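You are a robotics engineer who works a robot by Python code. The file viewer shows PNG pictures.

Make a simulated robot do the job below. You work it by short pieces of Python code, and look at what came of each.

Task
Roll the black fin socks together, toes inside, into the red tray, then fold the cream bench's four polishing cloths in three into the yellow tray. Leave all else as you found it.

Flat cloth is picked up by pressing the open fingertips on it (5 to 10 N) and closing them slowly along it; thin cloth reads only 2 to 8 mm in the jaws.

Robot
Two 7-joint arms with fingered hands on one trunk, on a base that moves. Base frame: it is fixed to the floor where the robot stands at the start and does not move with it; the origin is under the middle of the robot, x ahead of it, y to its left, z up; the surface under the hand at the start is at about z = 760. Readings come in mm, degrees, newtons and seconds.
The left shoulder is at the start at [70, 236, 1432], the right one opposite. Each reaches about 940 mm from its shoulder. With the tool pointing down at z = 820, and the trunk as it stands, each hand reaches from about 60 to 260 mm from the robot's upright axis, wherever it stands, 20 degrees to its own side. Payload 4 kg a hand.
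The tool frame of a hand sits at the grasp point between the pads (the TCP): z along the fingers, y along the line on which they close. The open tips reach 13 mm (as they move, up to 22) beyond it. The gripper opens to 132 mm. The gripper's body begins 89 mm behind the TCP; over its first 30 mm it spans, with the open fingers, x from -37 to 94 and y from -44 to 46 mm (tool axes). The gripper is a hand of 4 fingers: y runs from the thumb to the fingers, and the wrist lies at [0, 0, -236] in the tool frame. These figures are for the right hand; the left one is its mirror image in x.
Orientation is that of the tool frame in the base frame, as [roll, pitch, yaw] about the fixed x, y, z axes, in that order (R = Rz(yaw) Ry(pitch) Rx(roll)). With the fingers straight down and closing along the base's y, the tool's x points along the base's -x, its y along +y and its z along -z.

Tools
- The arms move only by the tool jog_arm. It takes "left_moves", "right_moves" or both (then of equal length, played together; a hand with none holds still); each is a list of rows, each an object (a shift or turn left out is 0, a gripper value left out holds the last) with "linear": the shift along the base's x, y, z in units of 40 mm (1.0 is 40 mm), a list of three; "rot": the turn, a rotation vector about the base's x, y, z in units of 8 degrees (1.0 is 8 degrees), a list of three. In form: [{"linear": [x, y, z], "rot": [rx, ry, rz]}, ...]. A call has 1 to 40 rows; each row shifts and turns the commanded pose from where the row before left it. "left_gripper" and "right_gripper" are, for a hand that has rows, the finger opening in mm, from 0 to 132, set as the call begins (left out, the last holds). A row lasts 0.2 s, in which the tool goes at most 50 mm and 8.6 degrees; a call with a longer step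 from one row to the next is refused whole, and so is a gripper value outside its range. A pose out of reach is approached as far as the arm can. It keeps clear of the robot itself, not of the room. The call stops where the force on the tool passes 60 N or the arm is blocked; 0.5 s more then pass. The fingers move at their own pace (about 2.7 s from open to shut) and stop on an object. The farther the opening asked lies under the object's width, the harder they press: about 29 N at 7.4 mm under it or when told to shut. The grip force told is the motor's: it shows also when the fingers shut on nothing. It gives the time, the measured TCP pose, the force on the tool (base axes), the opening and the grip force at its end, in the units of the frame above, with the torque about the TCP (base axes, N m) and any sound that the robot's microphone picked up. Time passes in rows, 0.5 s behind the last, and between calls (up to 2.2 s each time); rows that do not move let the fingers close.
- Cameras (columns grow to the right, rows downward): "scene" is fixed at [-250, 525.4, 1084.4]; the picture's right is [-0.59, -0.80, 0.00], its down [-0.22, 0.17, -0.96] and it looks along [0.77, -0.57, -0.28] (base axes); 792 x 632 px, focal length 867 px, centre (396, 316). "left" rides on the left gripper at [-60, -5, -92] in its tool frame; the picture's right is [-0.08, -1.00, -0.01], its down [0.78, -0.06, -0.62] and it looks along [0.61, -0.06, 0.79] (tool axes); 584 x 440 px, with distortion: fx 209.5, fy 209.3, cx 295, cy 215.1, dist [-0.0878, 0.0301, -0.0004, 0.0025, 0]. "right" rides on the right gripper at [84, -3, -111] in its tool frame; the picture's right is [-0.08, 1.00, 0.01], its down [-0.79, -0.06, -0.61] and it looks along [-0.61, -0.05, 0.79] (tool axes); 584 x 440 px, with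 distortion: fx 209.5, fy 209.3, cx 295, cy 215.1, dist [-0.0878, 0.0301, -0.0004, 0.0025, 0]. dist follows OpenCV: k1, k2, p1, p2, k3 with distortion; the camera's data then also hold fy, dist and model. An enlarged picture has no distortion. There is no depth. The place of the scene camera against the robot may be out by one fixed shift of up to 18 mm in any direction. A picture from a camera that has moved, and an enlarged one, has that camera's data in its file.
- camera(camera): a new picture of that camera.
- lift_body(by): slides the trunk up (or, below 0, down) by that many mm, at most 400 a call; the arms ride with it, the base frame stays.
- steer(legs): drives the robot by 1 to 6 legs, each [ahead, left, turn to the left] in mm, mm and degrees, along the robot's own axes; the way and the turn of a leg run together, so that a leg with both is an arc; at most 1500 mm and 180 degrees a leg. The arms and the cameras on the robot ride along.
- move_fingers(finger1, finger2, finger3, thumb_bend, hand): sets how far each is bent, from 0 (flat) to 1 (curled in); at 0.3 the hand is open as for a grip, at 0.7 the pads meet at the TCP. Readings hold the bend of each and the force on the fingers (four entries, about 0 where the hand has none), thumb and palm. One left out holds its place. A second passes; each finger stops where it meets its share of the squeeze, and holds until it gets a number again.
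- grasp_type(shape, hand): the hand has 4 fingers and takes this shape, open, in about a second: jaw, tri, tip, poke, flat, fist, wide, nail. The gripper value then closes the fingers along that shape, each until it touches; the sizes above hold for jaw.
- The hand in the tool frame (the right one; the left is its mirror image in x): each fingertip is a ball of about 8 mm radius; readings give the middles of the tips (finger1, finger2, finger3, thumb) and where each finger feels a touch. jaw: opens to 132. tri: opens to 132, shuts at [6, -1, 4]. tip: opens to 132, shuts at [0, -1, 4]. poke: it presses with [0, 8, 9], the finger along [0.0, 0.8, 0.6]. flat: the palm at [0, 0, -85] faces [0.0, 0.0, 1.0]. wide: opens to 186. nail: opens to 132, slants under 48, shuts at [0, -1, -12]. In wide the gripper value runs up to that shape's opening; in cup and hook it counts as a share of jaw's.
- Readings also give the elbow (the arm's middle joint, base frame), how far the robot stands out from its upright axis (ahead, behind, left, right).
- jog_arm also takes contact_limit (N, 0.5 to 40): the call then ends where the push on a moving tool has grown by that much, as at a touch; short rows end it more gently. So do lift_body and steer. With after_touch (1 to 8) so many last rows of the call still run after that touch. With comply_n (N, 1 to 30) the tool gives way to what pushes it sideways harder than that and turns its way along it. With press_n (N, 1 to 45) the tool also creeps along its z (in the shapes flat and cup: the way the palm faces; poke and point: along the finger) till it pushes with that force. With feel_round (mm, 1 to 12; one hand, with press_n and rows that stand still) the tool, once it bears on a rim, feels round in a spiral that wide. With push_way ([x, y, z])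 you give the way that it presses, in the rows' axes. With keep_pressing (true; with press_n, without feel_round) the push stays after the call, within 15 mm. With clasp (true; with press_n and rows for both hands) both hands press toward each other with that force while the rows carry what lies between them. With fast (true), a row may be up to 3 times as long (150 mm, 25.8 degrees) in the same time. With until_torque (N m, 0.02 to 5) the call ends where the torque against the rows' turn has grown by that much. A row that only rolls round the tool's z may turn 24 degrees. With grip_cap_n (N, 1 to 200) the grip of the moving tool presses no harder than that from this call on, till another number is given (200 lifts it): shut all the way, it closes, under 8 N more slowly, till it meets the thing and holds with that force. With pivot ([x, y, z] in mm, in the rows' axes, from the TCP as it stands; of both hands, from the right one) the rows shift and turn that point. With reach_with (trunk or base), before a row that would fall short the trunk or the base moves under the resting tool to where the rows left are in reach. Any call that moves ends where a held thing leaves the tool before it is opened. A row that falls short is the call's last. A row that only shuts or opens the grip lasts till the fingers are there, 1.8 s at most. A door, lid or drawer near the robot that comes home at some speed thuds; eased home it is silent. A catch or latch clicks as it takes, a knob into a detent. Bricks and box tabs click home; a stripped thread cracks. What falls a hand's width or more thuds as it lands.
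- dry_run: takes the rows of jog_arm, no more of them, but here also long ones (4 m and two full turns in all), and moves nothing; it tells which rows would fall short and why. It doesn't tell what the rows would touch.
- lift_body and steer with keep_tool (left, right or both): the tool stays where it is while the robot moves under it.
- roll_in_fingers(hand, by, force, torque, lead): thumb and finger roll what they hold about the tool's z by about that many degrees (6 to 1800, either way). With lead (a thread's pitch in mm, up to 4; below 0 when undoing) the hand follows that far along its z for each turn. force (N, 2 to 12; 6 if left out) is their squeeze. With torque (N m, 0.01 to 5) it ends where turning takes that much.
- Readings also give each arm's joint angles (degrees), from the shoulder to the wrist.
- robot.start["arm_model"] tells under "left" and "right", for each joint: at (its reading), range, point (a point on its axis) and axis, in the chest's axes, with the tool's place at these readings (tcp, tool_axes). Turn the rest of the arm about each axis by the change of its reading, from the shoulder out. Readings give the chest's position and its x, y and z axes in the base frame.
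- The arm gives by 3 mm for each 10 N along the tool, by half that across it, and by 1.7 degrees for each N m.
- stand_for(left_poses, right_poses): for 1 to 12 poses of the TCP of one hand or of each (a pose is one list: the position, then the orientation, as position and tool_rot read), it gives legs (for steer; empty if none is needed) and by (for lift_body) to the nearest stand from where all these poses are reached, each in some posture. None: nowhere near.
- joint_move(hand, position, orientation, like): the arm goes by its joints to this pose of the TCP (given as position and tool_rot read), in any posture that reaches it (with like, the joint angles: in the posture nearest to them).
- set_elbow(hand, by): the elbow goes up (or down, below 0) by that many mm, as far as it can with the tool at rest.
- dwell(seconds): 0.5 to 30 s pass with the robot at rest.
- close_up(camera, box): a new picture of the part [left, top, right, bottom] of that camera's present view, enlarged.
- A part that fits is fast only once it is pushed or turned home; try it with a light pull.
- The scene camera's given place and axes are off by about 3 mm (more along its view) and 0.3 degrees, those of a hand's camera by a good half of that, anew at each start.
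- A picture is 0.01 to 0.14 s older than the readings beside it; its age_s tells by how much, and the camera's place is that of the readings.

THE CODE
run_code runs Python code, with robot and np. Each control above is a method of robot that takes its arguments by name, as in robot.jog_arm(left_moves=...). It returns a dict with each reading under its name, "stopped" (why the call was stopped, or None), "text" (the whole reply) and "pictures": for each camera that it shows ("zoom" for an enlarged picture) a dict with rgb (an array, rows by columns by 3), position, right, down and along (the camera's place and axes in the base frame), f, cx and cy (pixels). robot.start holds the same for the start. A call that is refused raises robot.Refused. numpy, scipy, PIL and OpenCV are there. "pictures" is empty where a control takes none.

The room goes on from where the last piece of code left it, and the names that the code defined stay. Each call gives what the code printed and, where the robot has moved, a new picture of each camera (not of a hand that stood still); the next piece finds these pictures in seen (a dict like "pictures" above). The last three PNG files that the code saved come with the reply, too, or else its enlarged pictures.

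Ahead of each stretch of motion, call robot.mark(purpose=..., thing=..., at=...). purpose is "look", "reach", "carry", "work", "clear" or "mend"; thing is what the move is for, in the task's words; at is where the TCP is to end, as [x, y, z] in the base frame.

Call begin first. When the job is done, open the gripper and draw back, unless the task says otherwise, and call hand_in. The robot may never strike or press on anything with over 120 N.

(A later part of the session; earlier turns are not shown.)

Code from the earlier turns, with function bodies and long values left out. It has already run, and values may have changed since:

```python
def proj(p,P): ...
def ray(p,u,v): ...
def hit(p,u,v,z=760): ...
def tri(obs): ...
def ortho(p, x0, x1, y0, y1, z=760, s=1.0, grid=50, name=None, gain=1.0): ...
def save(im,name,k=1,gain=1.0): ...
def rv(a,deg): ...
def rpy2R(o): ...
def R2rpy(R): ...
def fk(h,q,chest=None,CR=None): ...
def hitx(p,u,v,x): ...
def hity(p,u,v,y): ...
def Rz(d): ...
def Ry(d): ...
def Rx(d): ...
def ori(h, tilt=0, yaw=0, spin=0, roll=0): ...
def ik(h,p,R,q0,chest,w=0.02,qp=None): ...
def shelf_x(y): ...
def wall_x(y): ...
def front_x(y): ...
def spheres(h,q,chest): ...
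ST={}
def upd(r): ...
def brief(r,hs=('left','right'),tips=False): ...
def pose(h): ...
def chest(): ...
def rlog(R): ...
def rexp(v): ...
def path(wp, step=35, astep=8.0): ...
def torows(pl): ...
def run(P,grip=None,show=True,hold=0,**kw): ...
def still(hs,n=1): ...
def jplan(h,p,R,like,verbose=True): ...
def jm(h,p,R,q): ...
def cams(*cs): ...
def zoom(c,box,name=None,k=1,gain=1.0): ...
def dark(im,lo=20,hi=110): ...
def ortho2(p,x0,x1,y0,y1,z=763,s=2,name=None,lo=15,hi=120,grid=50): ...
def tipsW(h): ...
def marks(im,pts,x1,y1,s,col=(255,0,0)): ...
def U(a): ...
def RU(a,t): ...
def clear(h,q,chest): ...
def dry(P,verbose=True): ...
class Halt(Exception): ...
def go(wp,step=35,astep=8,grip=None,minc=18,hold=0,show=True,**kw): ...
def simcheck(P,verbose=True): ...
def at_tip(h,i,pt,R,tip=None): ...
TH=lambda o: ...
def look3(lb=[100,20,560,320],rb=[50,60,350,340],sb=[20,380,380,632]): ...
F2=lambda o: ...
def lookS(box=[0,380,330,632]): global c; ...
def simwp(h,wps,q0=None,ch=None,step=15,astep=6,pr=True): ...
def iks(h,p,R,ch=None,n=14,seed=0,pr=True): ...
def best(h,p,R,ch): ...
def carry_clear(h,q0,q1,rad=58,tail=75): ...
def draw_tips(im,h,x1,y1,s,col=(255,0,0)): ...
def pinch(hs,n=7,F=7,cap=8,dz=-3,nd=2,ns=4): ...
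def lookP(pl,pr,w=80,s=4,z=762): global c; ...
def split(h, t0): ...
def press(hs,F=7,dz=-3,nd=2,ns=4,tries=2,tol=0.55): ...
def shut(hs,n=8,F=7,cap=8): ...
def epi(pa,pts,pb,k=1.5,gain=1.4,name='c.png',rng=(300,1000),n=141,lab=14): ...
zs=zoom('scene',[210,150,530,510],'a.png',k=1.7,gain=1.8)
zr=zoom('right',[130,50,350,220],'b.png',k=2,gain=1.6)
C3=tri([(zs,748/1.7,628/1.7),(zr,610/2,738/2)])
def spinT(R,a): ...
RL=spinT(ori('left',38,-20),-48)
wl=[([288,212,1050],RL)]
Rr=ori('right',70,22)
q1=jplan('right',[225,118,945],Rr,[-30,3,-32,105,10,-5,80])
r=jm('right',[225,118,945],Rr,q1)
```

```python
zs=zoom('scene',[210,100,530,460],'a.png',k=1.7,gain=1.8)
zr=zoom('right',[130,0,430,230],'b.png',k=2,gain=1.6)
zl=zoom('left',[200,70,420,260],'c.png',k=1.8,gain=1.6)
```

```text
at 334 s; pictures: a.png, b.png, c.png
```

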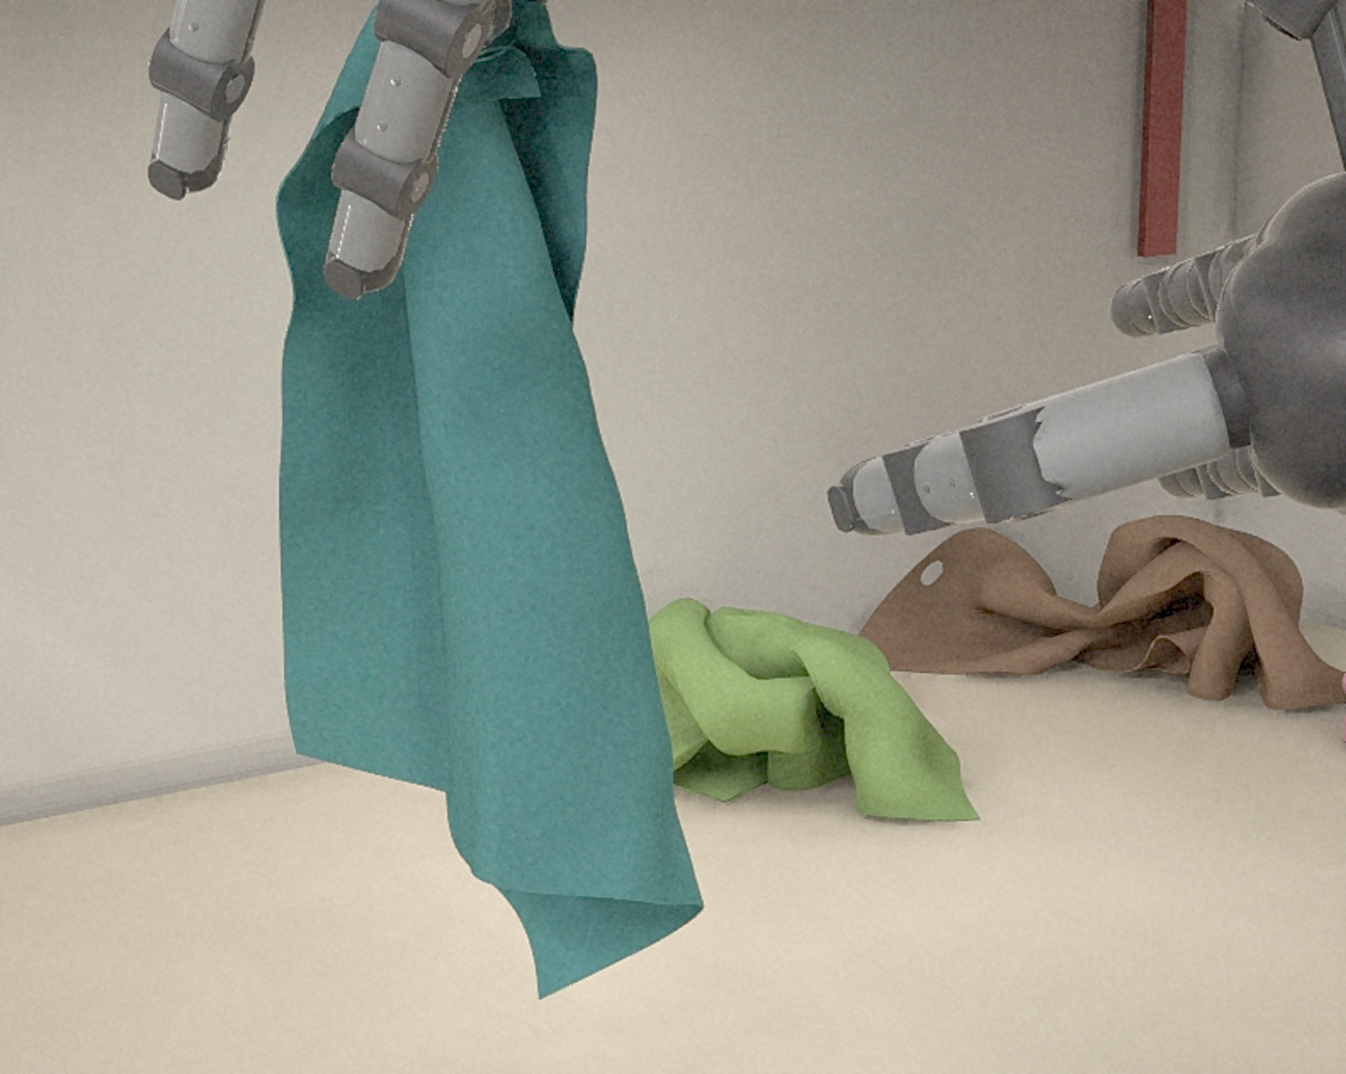

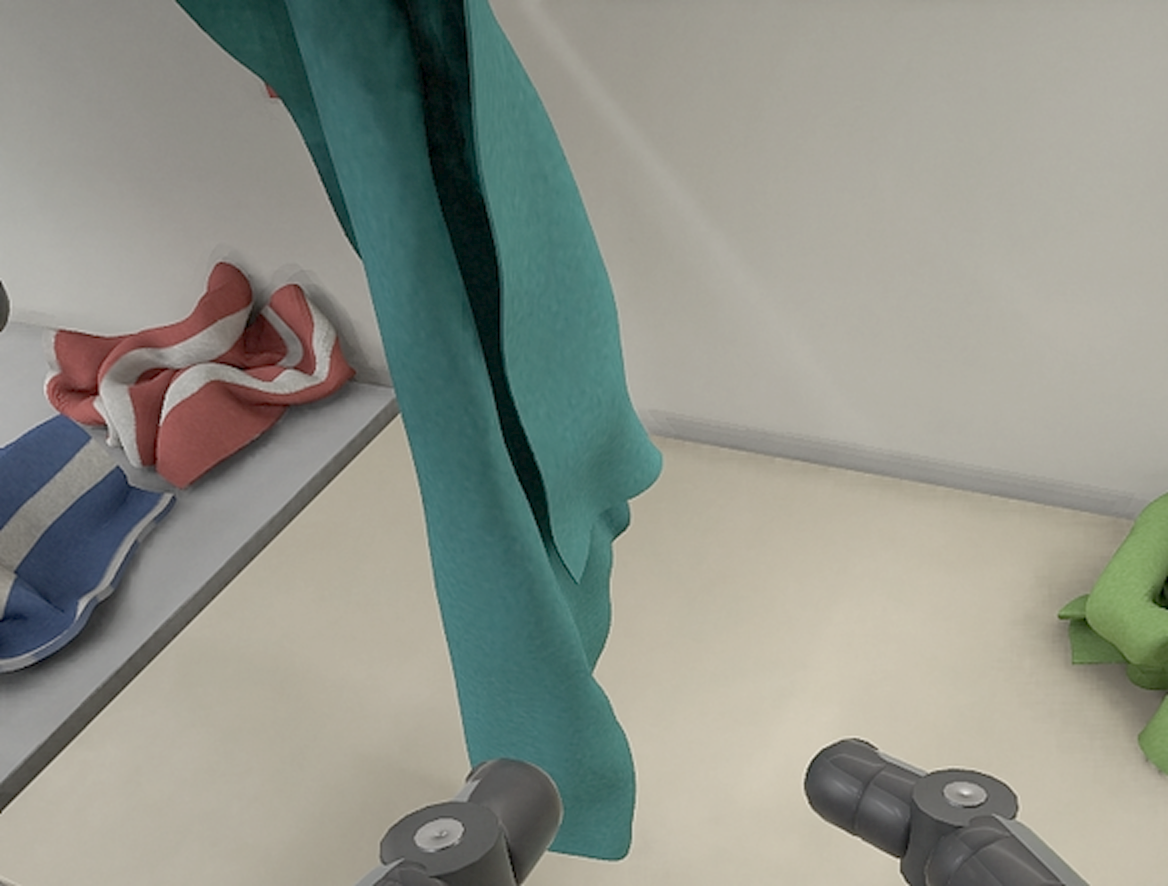

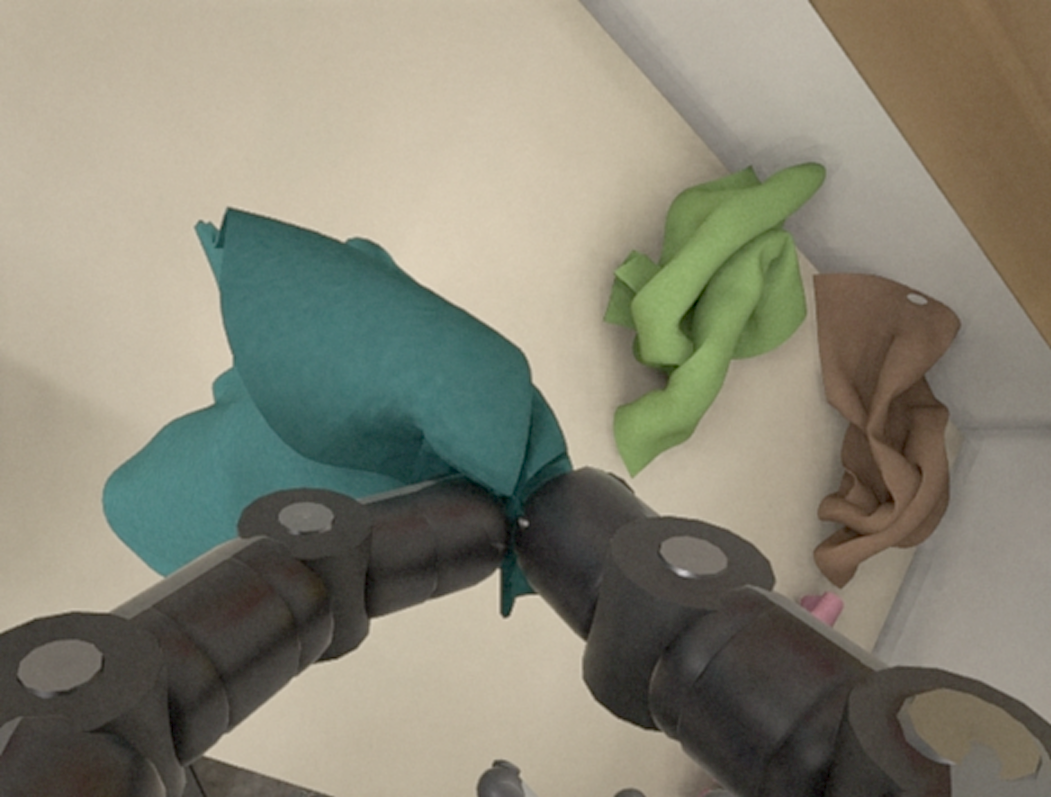

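```python
print('C2',tri([(zs,298/1.7,753/1.7),(zl,200/1.8,225/1.8)]))
R0=ori('left',38,-20)
wl=[([275,212,1060],spinT(R0,-15)),([264,213,1072],spinT(R0,40)),([262,215,1080],spinT(R0,100)),([268,215,1082],spinT(R0,160))]
simwp('left',wl,step=25)
P=path({'left':wl},25,8.4); print(simcheck(P),dry(P))
```

```text
C2 (array([366.8, 225.8, 858.4]), [1.4126650329434316, 1.4126650329435155])
[ 275.  212. 1060.] q [-14.  10. -28. 134.  23. -79.  91.] err 0.0 (66, 'fore-scenecam') aa 107 elbow [-160.  402. 1113.]
[ 264.  213. 1072.] q [-16.  12. -23. 138.   1. -80.  56.] err 0.0 (52, 'fore-scenecam') aa 108 elbow [-167.  414. 1117.]
[ 262.  215. 1080.] q [-18.   4. -14. 139. -21. -82.   6.] err 0.0 (54, 'fore-scenecam') aa 79 elbow [-178.  372. 1114.]
[ 268.  215. 1082.] q [-17.  -5.  -6. 138. -41. -83. -46.] err 0.0 (86, 'fore-scenecam') aa 78 elbow [-172.  323. 1114.]
left rows 27 end q [-17.  -5.  -6. 138. -41. -83. -46.] maxerr 0.0 min clear (52, 'fore-scenecam', 10)
52 True
at 334 s; pictures: scene
```

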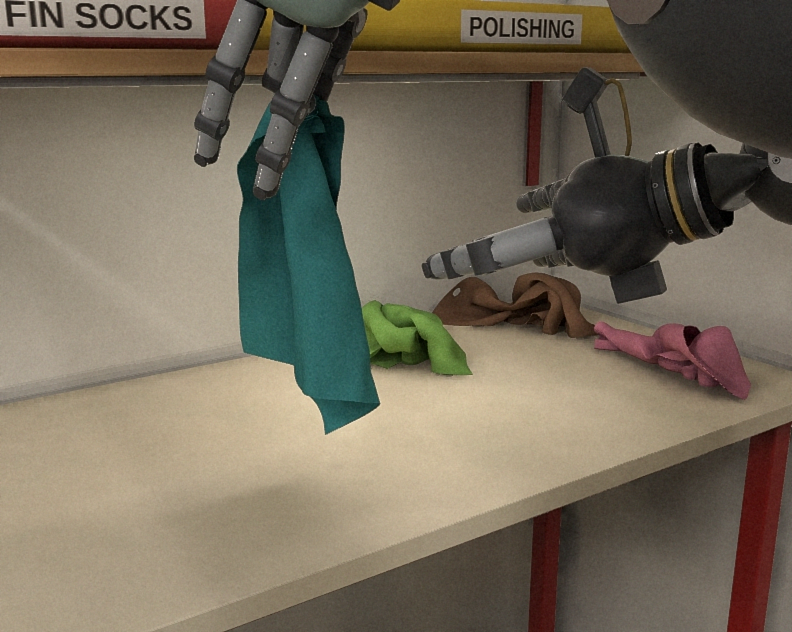

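```python
wl=[([275,212,1060],spinT(R0,-15)),([264,213,1070],spinT(R0,35)),([264,215,1076],spinT(R0,85)),([280,215,1078],spinT(R0,125))]
wr=[([210,100,935],Rr),([195,88,922],Rr),([185,85,910],Rr),([185,88,905],Rr)]
simwp('right',wr)
robot.mark(purpose='work',thing='teal polishing cloth',at=[280,215,1078])
r=go({'left':wl,'right':wr},step=25,astep=8.4,minc=15)
print(r['left_elbow'],r['right_elbow'])
```

```text
[210. 100. 935.] q [-36.   8. -29. 107.   9.  -1.  82.] err 0.0 (121, 'fore-rwall') aa 120 elbow [-282. -149. 1157.]
[195.  88. 922.] q [-37.   9. -28. 106.   9.   2.  83.] err 0.0 (112, 'fore-rwall') aa 144 elbow [-289. -158. 1163.]
[185.  85. 910.] q [-38.  10. -28. 104.   9.   5.  83.] err 0.0 (110, 'fore-rwall') aa 161 elbow [-291. -160. 1165.]
[185.  88. 905.] q [-37.   9. -28. 103.   9.   6.  83.] err 0.0 (113, 'fore-rwall') aa 167 elbow [-289. -157. 1163.]
left rows 21 end q [-16.  -2.  -9. 136. -32. -82. -16.] maxerr 0.0 min clear (51, 'fore-scenecam', 10)
right rows 21 end q [-37.   9. -28. 103.   9.   6.  83.] maxerr 0.0 min clear (110, 'fore-rwall', 15)
left p [280.1, 215.0, 1078.2] o [147.4, -20.4, 41.0] F [-0.3, -0.4, -0.1] open 9.0 g 7.9 q [-15.9, -4.3, -7.5, 136.0, -32.7, -82.9, -17.2] ff [0.0, 0.0, 0.1, 0.0, 0.0, 0.0]
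right p [185.1, 88.0, 905.0] o [-179.2, -69.8, 21.3] F [-0.2, 0.4, 0.4] open 44.5 g 0.1 q [-37.6, 9.1, -27.7, 103.0, 8.2, 5.1, 83.4] ff [0.0, 0.0, 0.0, 0.0, 0.0, 0.1]
t 338.9 chest [-169.9, 119.2, 1453.2] base [-168.6, 118.2, -0.2]
[-166.0, 324.8, 1112.1] [-290.1, -157.0, 1162.9]
at 339 s; pictures: scene, right, left
```

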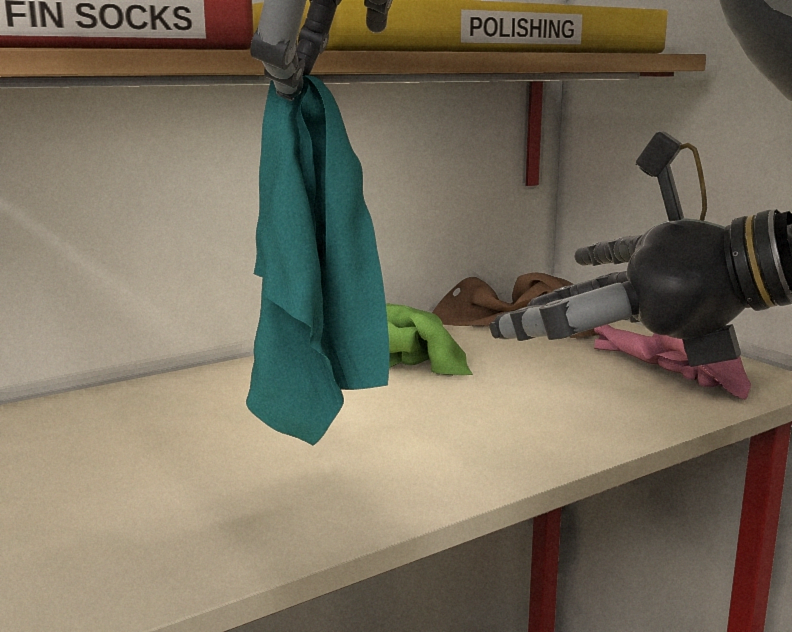

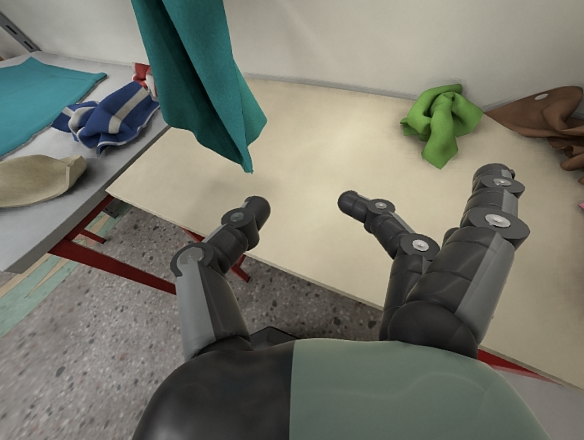

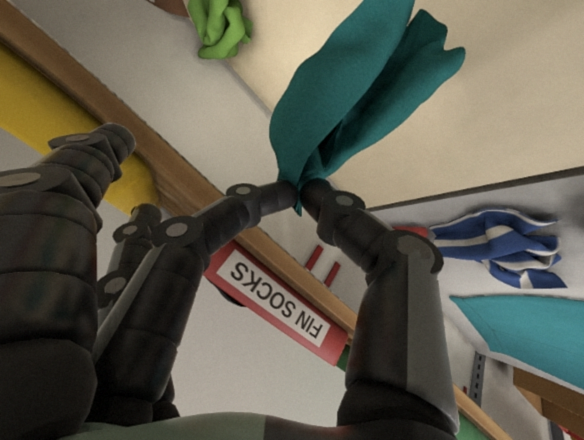

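```python
zs=zoom('scene',[210,70,560,450],'a.png',k=1.7,gain=1.8)
zr=zoom('right',[100,0,430,250],'b.png',k=2,gain=1.6)
zl=zoom('left',[130,0,450,260],'c.png',k=1.8,gain=1.6)
```

```text
at 343 s; pictures: a.png, b.png, c.png
```

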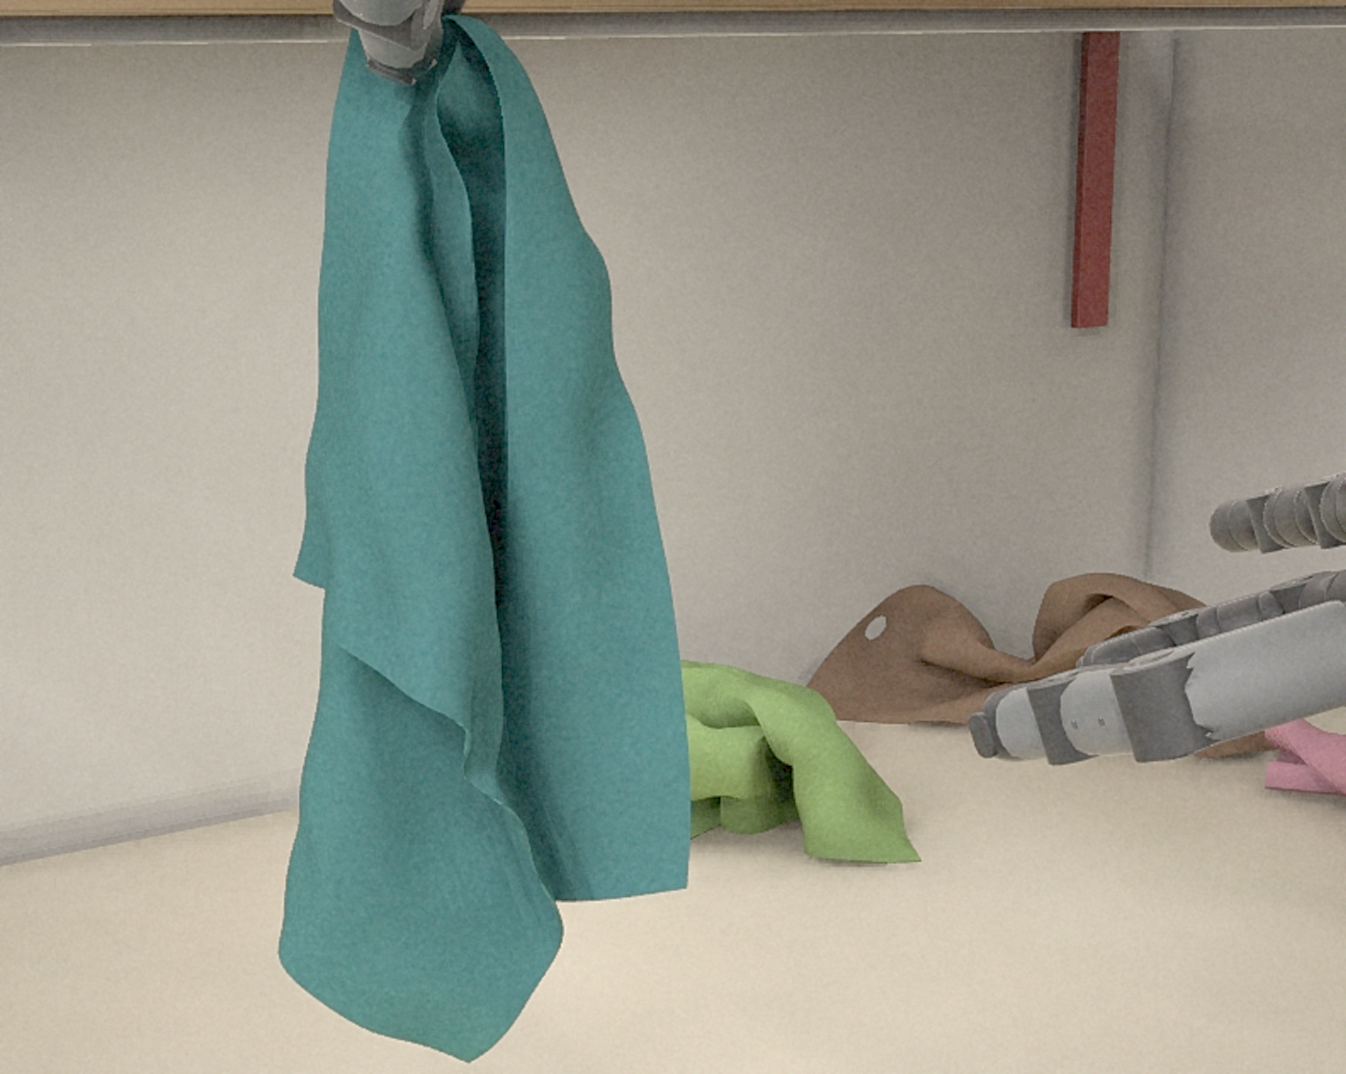

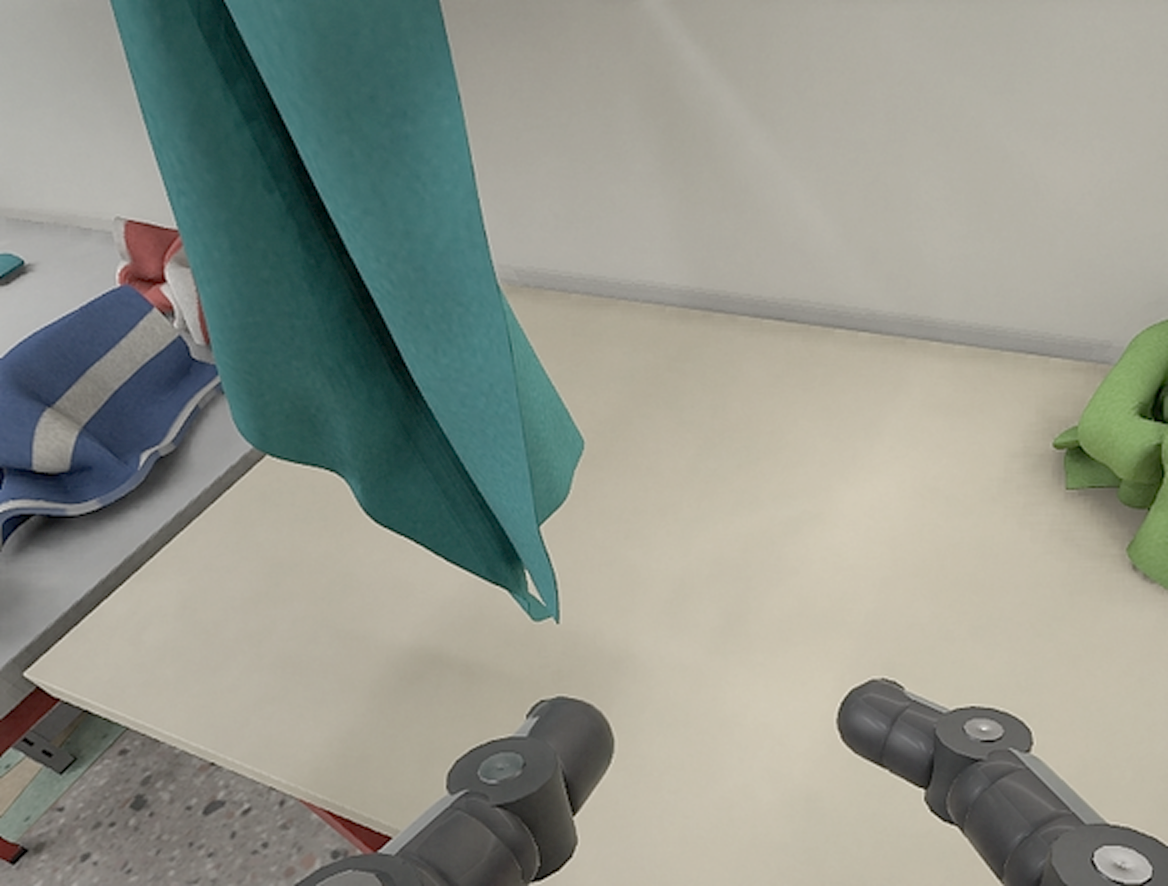

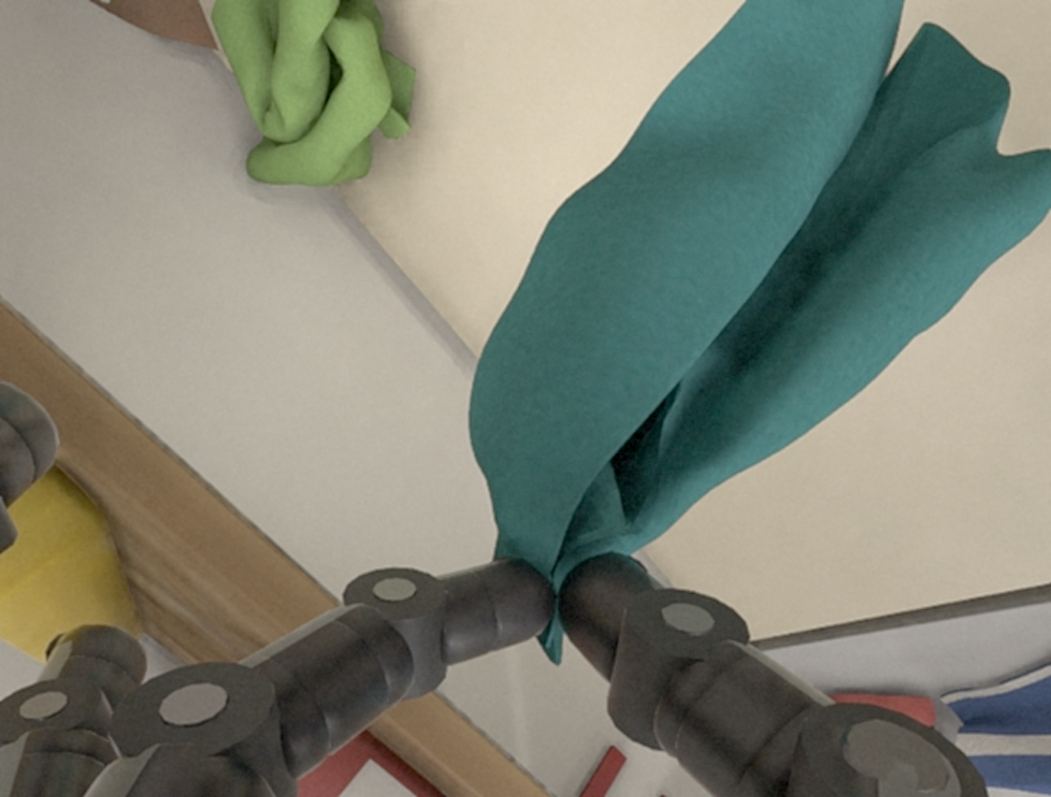

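```python
def sfix(p):
    q=dict(p); q['position']=np.array(p['position'])+2.7*np.array([0.59,0.80,0.0])+np.array([0,0,-1.0]); return q
zs_=sfix(zs)
K=tri([(zs_,687/1.7,888/1.7),(zr,558/2,623/2)]); print('C2',K)
print('edge up',tri([(zs_,680/1.7,660/1.7),(zr,520/2,430/2)]))
print('bottom edge',tri([(zs_,560/1.7,900/1.7),(zr,540/2,530/2)]))
K=K[0]; hd=np.radians(33); d=np.array([np.cos(hd),np.sin(hd),0]); Rr=ori('right',68,30)
G=K+15*d+[0,0,15]; tgt=G-Rr@[0,0,4]; print(G,tgt)
robot.mark(purpose='reach',thing='teal polishing cloth',at=[float(v) for v in tgt])
r=go({'right':[(tgt-38*d+[0,0,6],Rr),(tgt,Rr)]},step=[18,10],minc=15,grip={'right':34})
zs=zoom('scene',[260,250,520,450],'a.png',k=1.3,gain=1.6)
zr=zoom('right',[190,90,430,270],'b.png',k=1.6,gain=1.5)
```

```text
C2 (array([241.6, 170.9, 855.2]), [0.10225047599115117, 0.10225047599120896])
edge up (array([249.8, 168.2, 916.9]), [1.804114284661807, 1.8041142846615146])
bottom edge (array([274.3, 193.9, 853. ]), [6.599378721095963, 6.599378721096011])
[254.2 179.1 870.2] [251.  177.3 871.7]
right rows 9 end q [-22.   2. -32.  88.   4.   0.  81.] maxerr 0.0 min clear (108, 'palm-bench', 9)
right p [250.9, 177.5, 871.1] o [179.3, -68.1, 30.5] F [-0.2, -0.3, 0.3] open 34.6 g 0.1 q [-22.2, 1.8, -31.2, 88.2, 3.6, 0.3, 80.6] ff [0.0, 0.1, 0.1, 0.0, 0.0, 0.0]
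t 346.1 chest [-169.3, 120.0, 1453.1] base [-168.6, 118.2, -0.2]
at 347 s; pictures: scene, right, a.png, b.png
```

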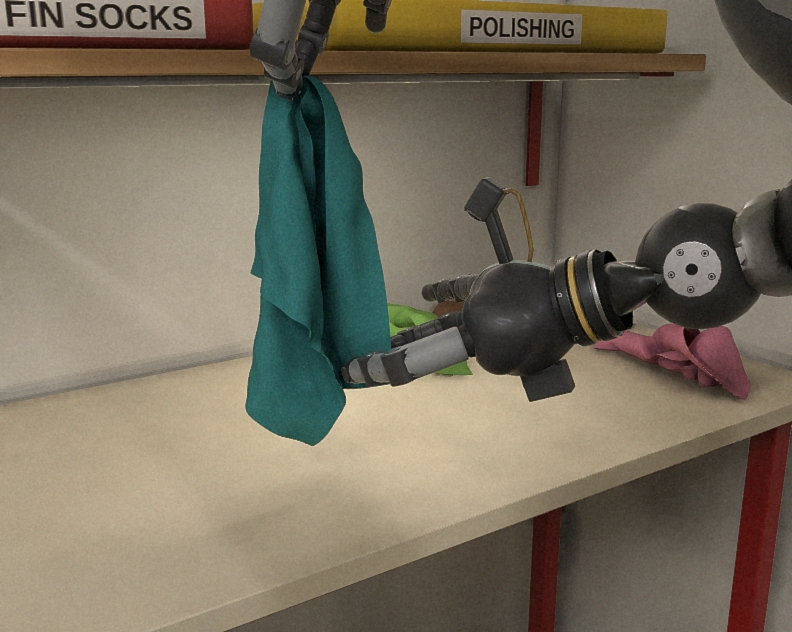

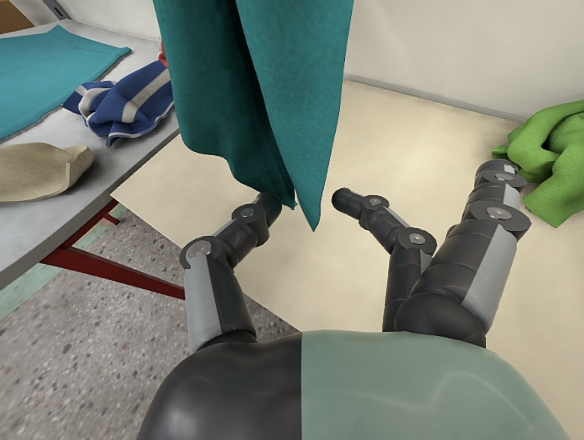

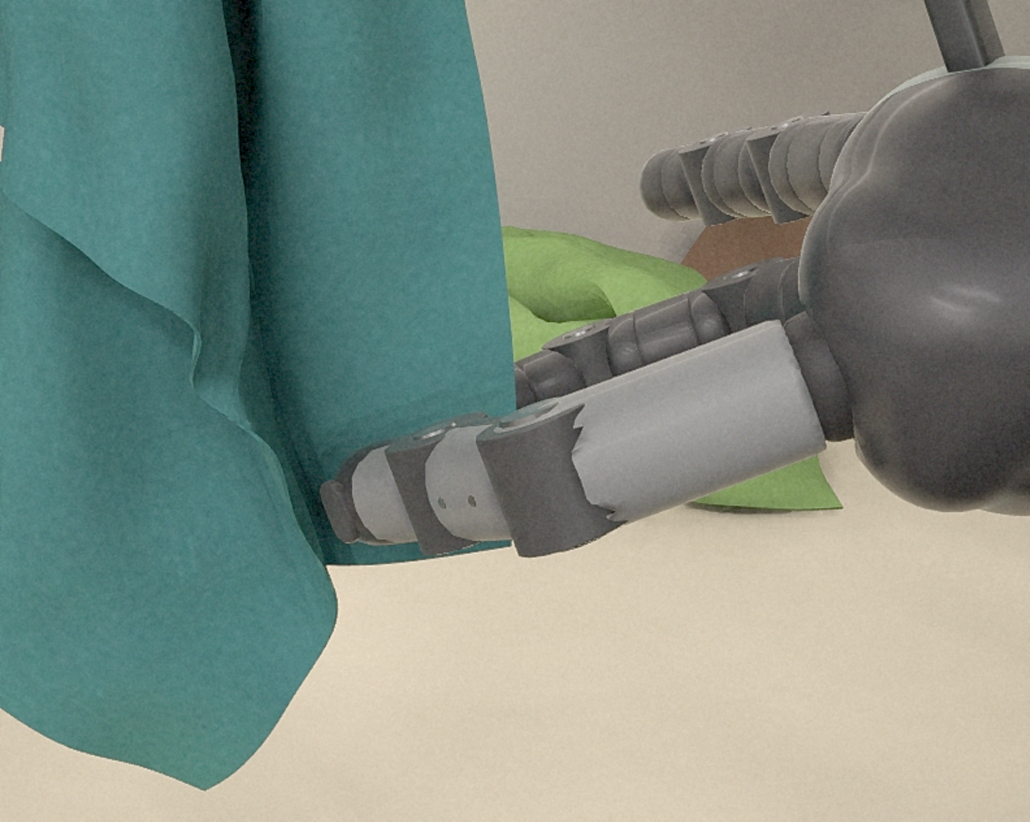

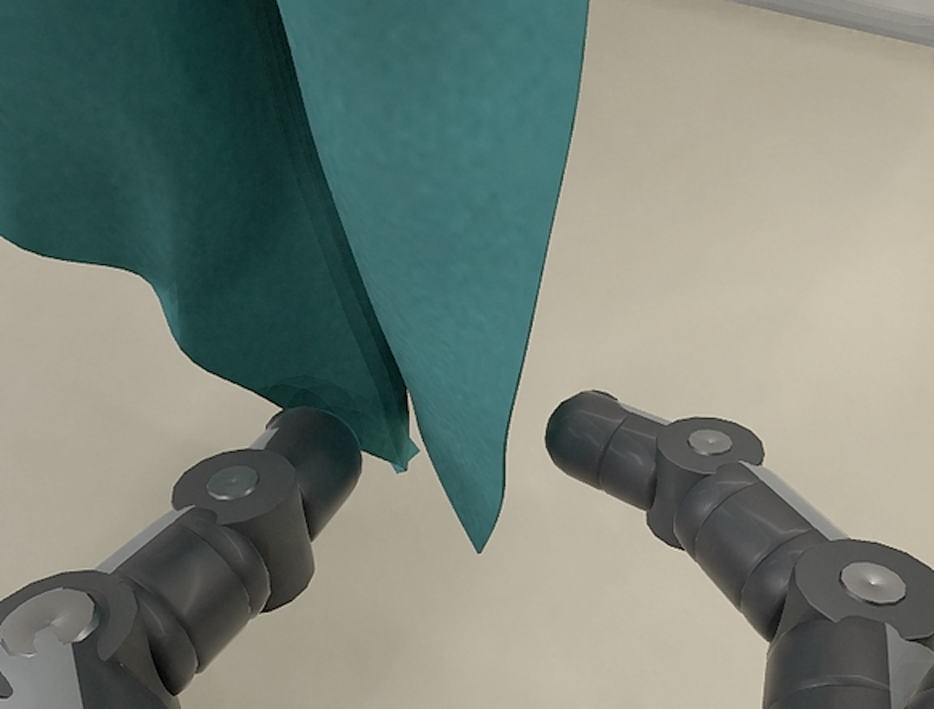

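```python
r=upd(robot.jog_arm(**still(['right'],6),right_gripper=0,grip_cap_n=8)); brief(r,['right'])
wl=[([270,232,1052],spinT(ori('left',37,-19),140)),([248,243,1010],spinT(ori('left',35,-17),158)),([236,248,988],spinT(ori('left',33,-16),166))]
wr=[([250,115,925],spinT(ori('right',56,30),-12)),([238,65,995],spinT(ori('right',44,27),-38)),([232,48,1018],spinT(ori('right',39,26),-50))]
simwp('left',wl,step=25); simwp('right',wr,step=25)
P=path({'left':wl,'right':wr},20,7); print(simcheck(P),dry(P))
```

```text
right p [251.1, 177.5, 871.6] o [179.3, -68.1, 30.5] F [-0.1, 0.3, 0.5] open 0.0 g 8.7 q [-22.2, 1.8, -31.2, 88.2, 3.7, 0.3, 80.6] ff [0.1, 0.1, 0.1, 0.1, 0.1, 0.0]
t 352.7 chest [-169.7, 119.8, 1453.1] base [-168.6, 118.2, -0.2]
[ 270.  232. 1052.] q [-18.   2.  -6. 135. -38. -78. -23.] err 0.0 (92, 'fore-scenecam') aa 92 elbow [-176.  361. 1113.]
[ 248.  243. 1010.] q [-15.  27. -22. 133. -24. -72. -24.] err 0.0 (24, 'fore-scenecam') aa 88 elbow [-154.  500. 1141.]
[236. 248. 988.] q [-13.  33. -29. 131. -20. -70. -28.] err 0.0 (31, 'fore-scenecam') aa 80 elbow [-140.  534. 1156.]
[250. 115. 925.] q [-25.  11. -30. 110.   3. -27.  74.] err 0.0 (105, 'fore-rwall') aa 75 elbow [-221. -165. 1130.]
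[238.  65. 995.] q [-22.  20. -32. 129.   7. -56.  56.] err 0.0 (53, 'fore-rwall') aa 57 elbow [-200. -217. 1135.]
[ 232.   48. 1018.] q [-19.  22. -29. 134.  -2. -67.  54.] err 0.0 (41, 'fore-rwall') aa 58 elbow [-185. -229. 1134.]
left rows 12 end q [-12.  34. -29. 131. -20. -70. -27.] maxerr 0.0 min clear (22, 'fore-scenecam', 9)
right rows 12 end q [-20.  22. -29. 134.  -2. -67.  54.] maxerr 0.0 min clear (41, 'fore-rwall', 12)
22 True
at 354 s; pictures: scene, right
```

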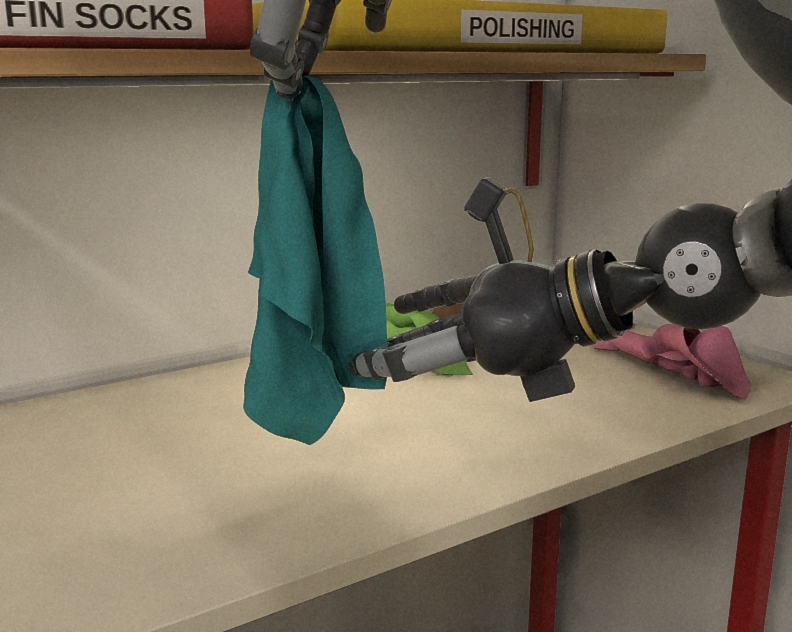

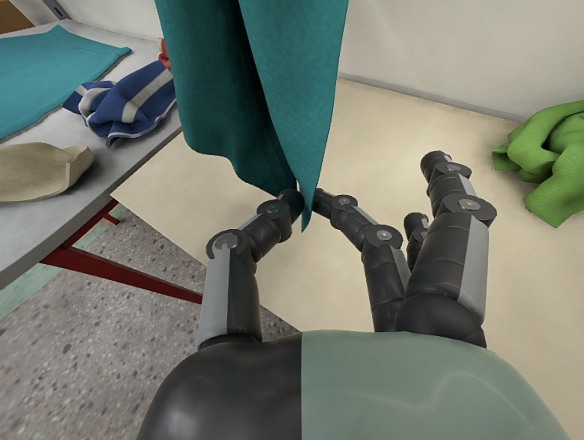

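```python
print(ST['right_fingertips'])
robot.mark(purpose='work',thing='teal polishing cloth',at=[232,48,1018])
r=go({'left':wl[:1],'right':wr[:1]},step=20,astep=7,minc=15)
print(r['right_fingertips'])
zr=zoom('right',[190,90,430,270],'b.png',k=1.6,gain=1.5)
```

```text
[[23.4, 84.7, -0.6], [0.0, 6.7, 7.6], [-23.4, 86.1, 0.3], [0.2, -10.2, 4.5]]
left rows 5 end q [-18.   2.  -6. 135. -38. -78. -23.] maxerr 0.0 min clear (92, 'fore-scenecam', 5)
right rows 5 end q [-25.  11. -30. 110.   3. -27.  74.] maxerr 0.0 min clear (104, 'fore-rwall', 5)
left p [269.5, 231.2, 1051.8] o [154.2, -27.5, 27.1] F [-0.3, -0.2, 0.3] open 9.0 g 8.9 q [-18.0, 1.1, -6.0, 134.9, -38.1, -78.3, -23.6] ff [0.0, 0.0, 0.0, 0.0, 0.1, 0.1]
right p [251.2, 115.2, 924.3] o [163.0, -54.4, 50.8] F [0.0, -0.1, 0.3] open 0.0 g 8.1 q [-24.6, 11.2, -30.1, 110.0, 3.4, -26.9, 74.8] ff [0.0, 0.0, 0.0, 0.0, 0.0, 0.1]
t 357.0 chest [-169.7, 119.3, 1453.3] base [-168.6, 118.2, -0.2]
[[22.4, 77.8, 3.3], [0.0, 6.7, 7.6], [-23.2, 78.7, 3.2], [0.2, -10.2, 4.5]]
at 357 s; pictures: scene, right, left, b.png
```

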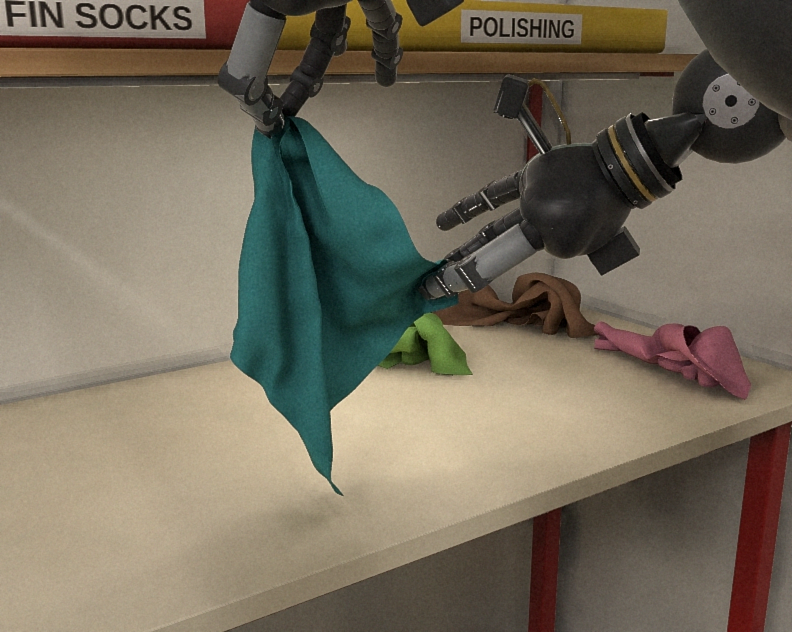

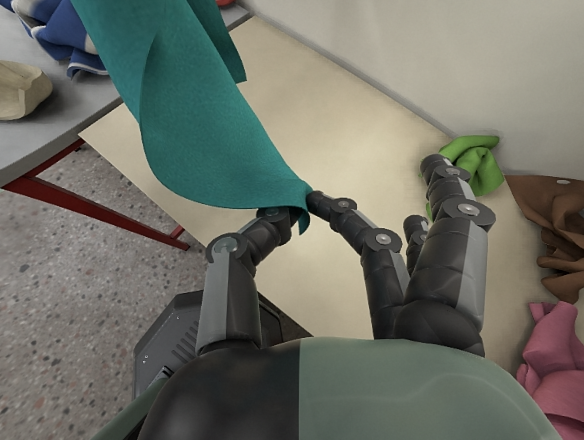

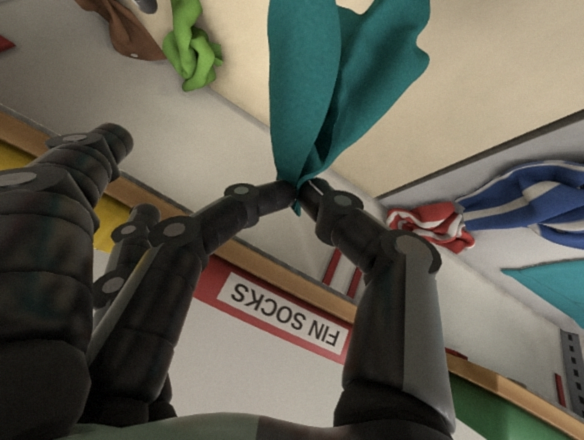

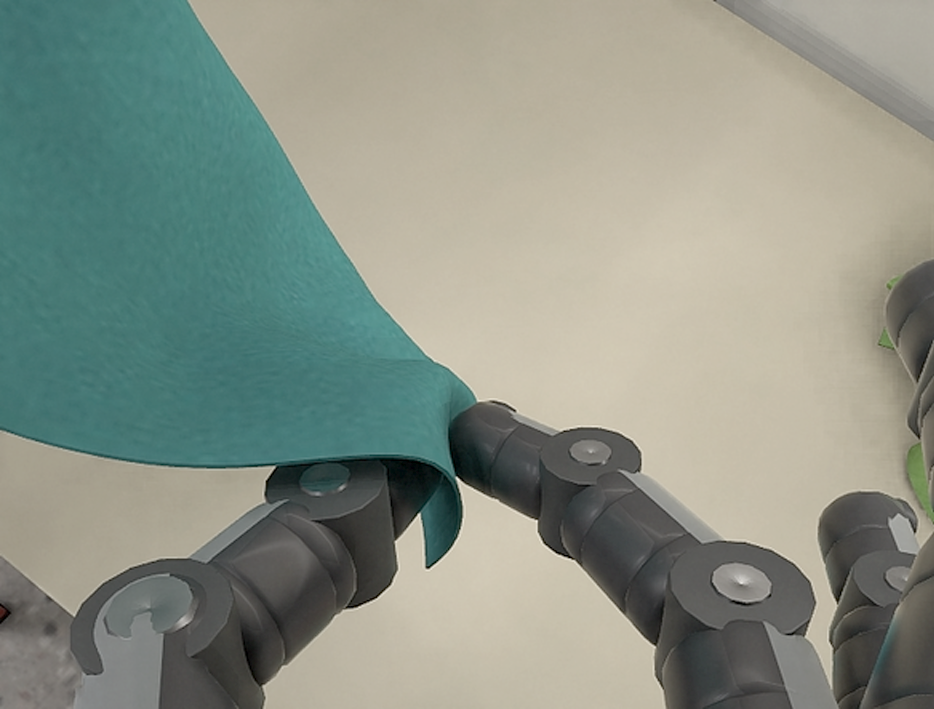

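```python
r=go({'left':wl[1:],'right':wr[1:]},step=20,astep=7,minc=15)
print(r['right_fingertips'],r['left_elbow'],r['right_elbow'])
```

```text
left rows 7 end q [-13.  34. -29. 131. -20. -70. -27.] maxerr 0.0 min clear (22, 'fore-scenecam', 4)
right rows 7 end q [-19.  22. -30. 134.  -2. -67.  54.] maxerr 0.0 min clear (38, 'fore-rwall', 7)
left p [236.2, 248.4, 988.0] o [170.9, -32.0, 0.9] F [0.3, -1.5, 0.7] open 8.9 g 8.0 q [-10.7, 36.2, -31.4, 131.1, -20.1, -70.0, -23.3] ff [0.1, 0.1, 0.0, 0.0, 0.0, 0.0]
right p [231.6, 48.8, 1018.3] o [148.3, -23.7, 82.7] F [-0.1, 0.4, -0.2] open 0.0 g 8.1 q [-19.0, 22.1, -30.6, 133.8, 0.8, -67.9, 52.4] ff [0.0, 0.0, 0.0, 0.1, 0.0, 0.1]
t 362.3 chest [-169.4, 119.9, 1453.5] base [-168.6, 118.2, -0.2]
[[22.4, 77.8, 3.3], [0.0, 6.7, 7.6], [-23.2, 78.7, 3.2], [0.2, -10.2, 4.5]] [-128.0, 547.0, 1163.8] [-183.0, -232.0, 1135.0]
at 362 s; pictures: scene, right, left
```

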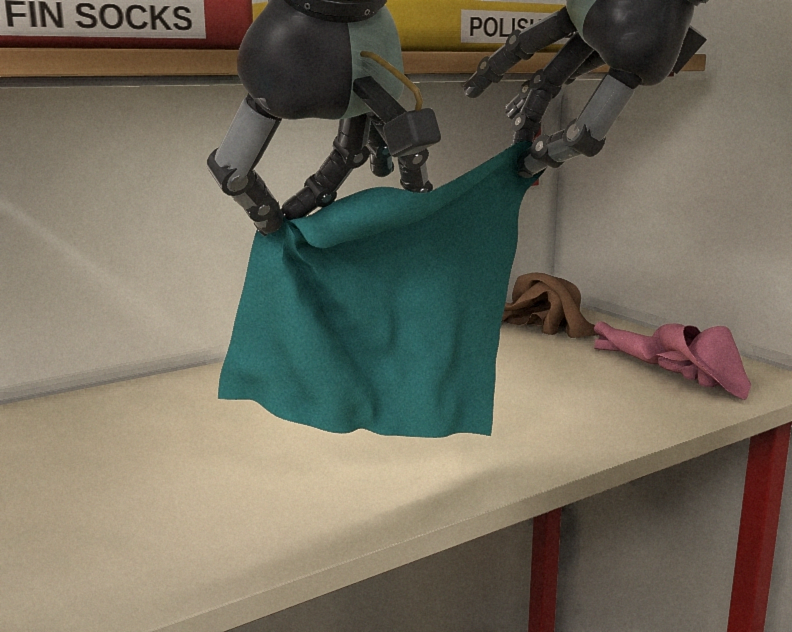

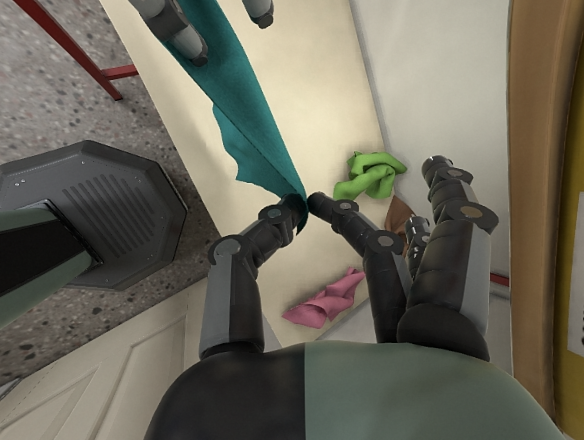

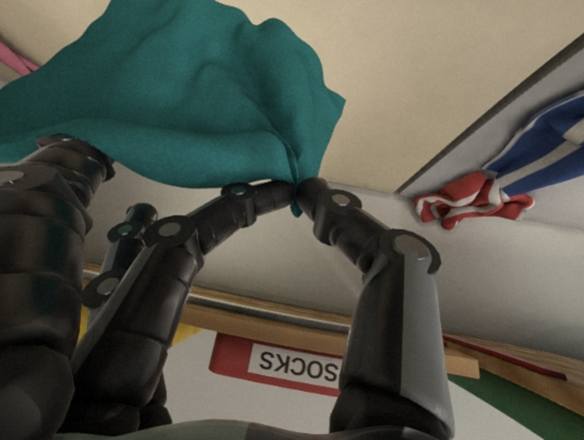

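```python
c=cams('scene','left','right'); S=sfix(c['scene'])
print('C3',tri([(S,218,398),(c['left'],345,99)])); print('C4',tri([(S,491,435),(c['right'],237,180)]))
zs=zoom('scene',[200,110,560,450],'a.png',k=1.7,gain=1.8)
zl=zoom('left',[130,60,400,260],'c.png',k=1.8,gain=1.6)
```

```text
C3 (array([283. , 288. , 857.5]), [2.2329177633664865, 2.2329177633665007])
C4 (array([237.4,  71.6, 789.6]), [0.6296125349301661, 0.6296125349300304])
at 363 s; pictures: a.png, c.png
```

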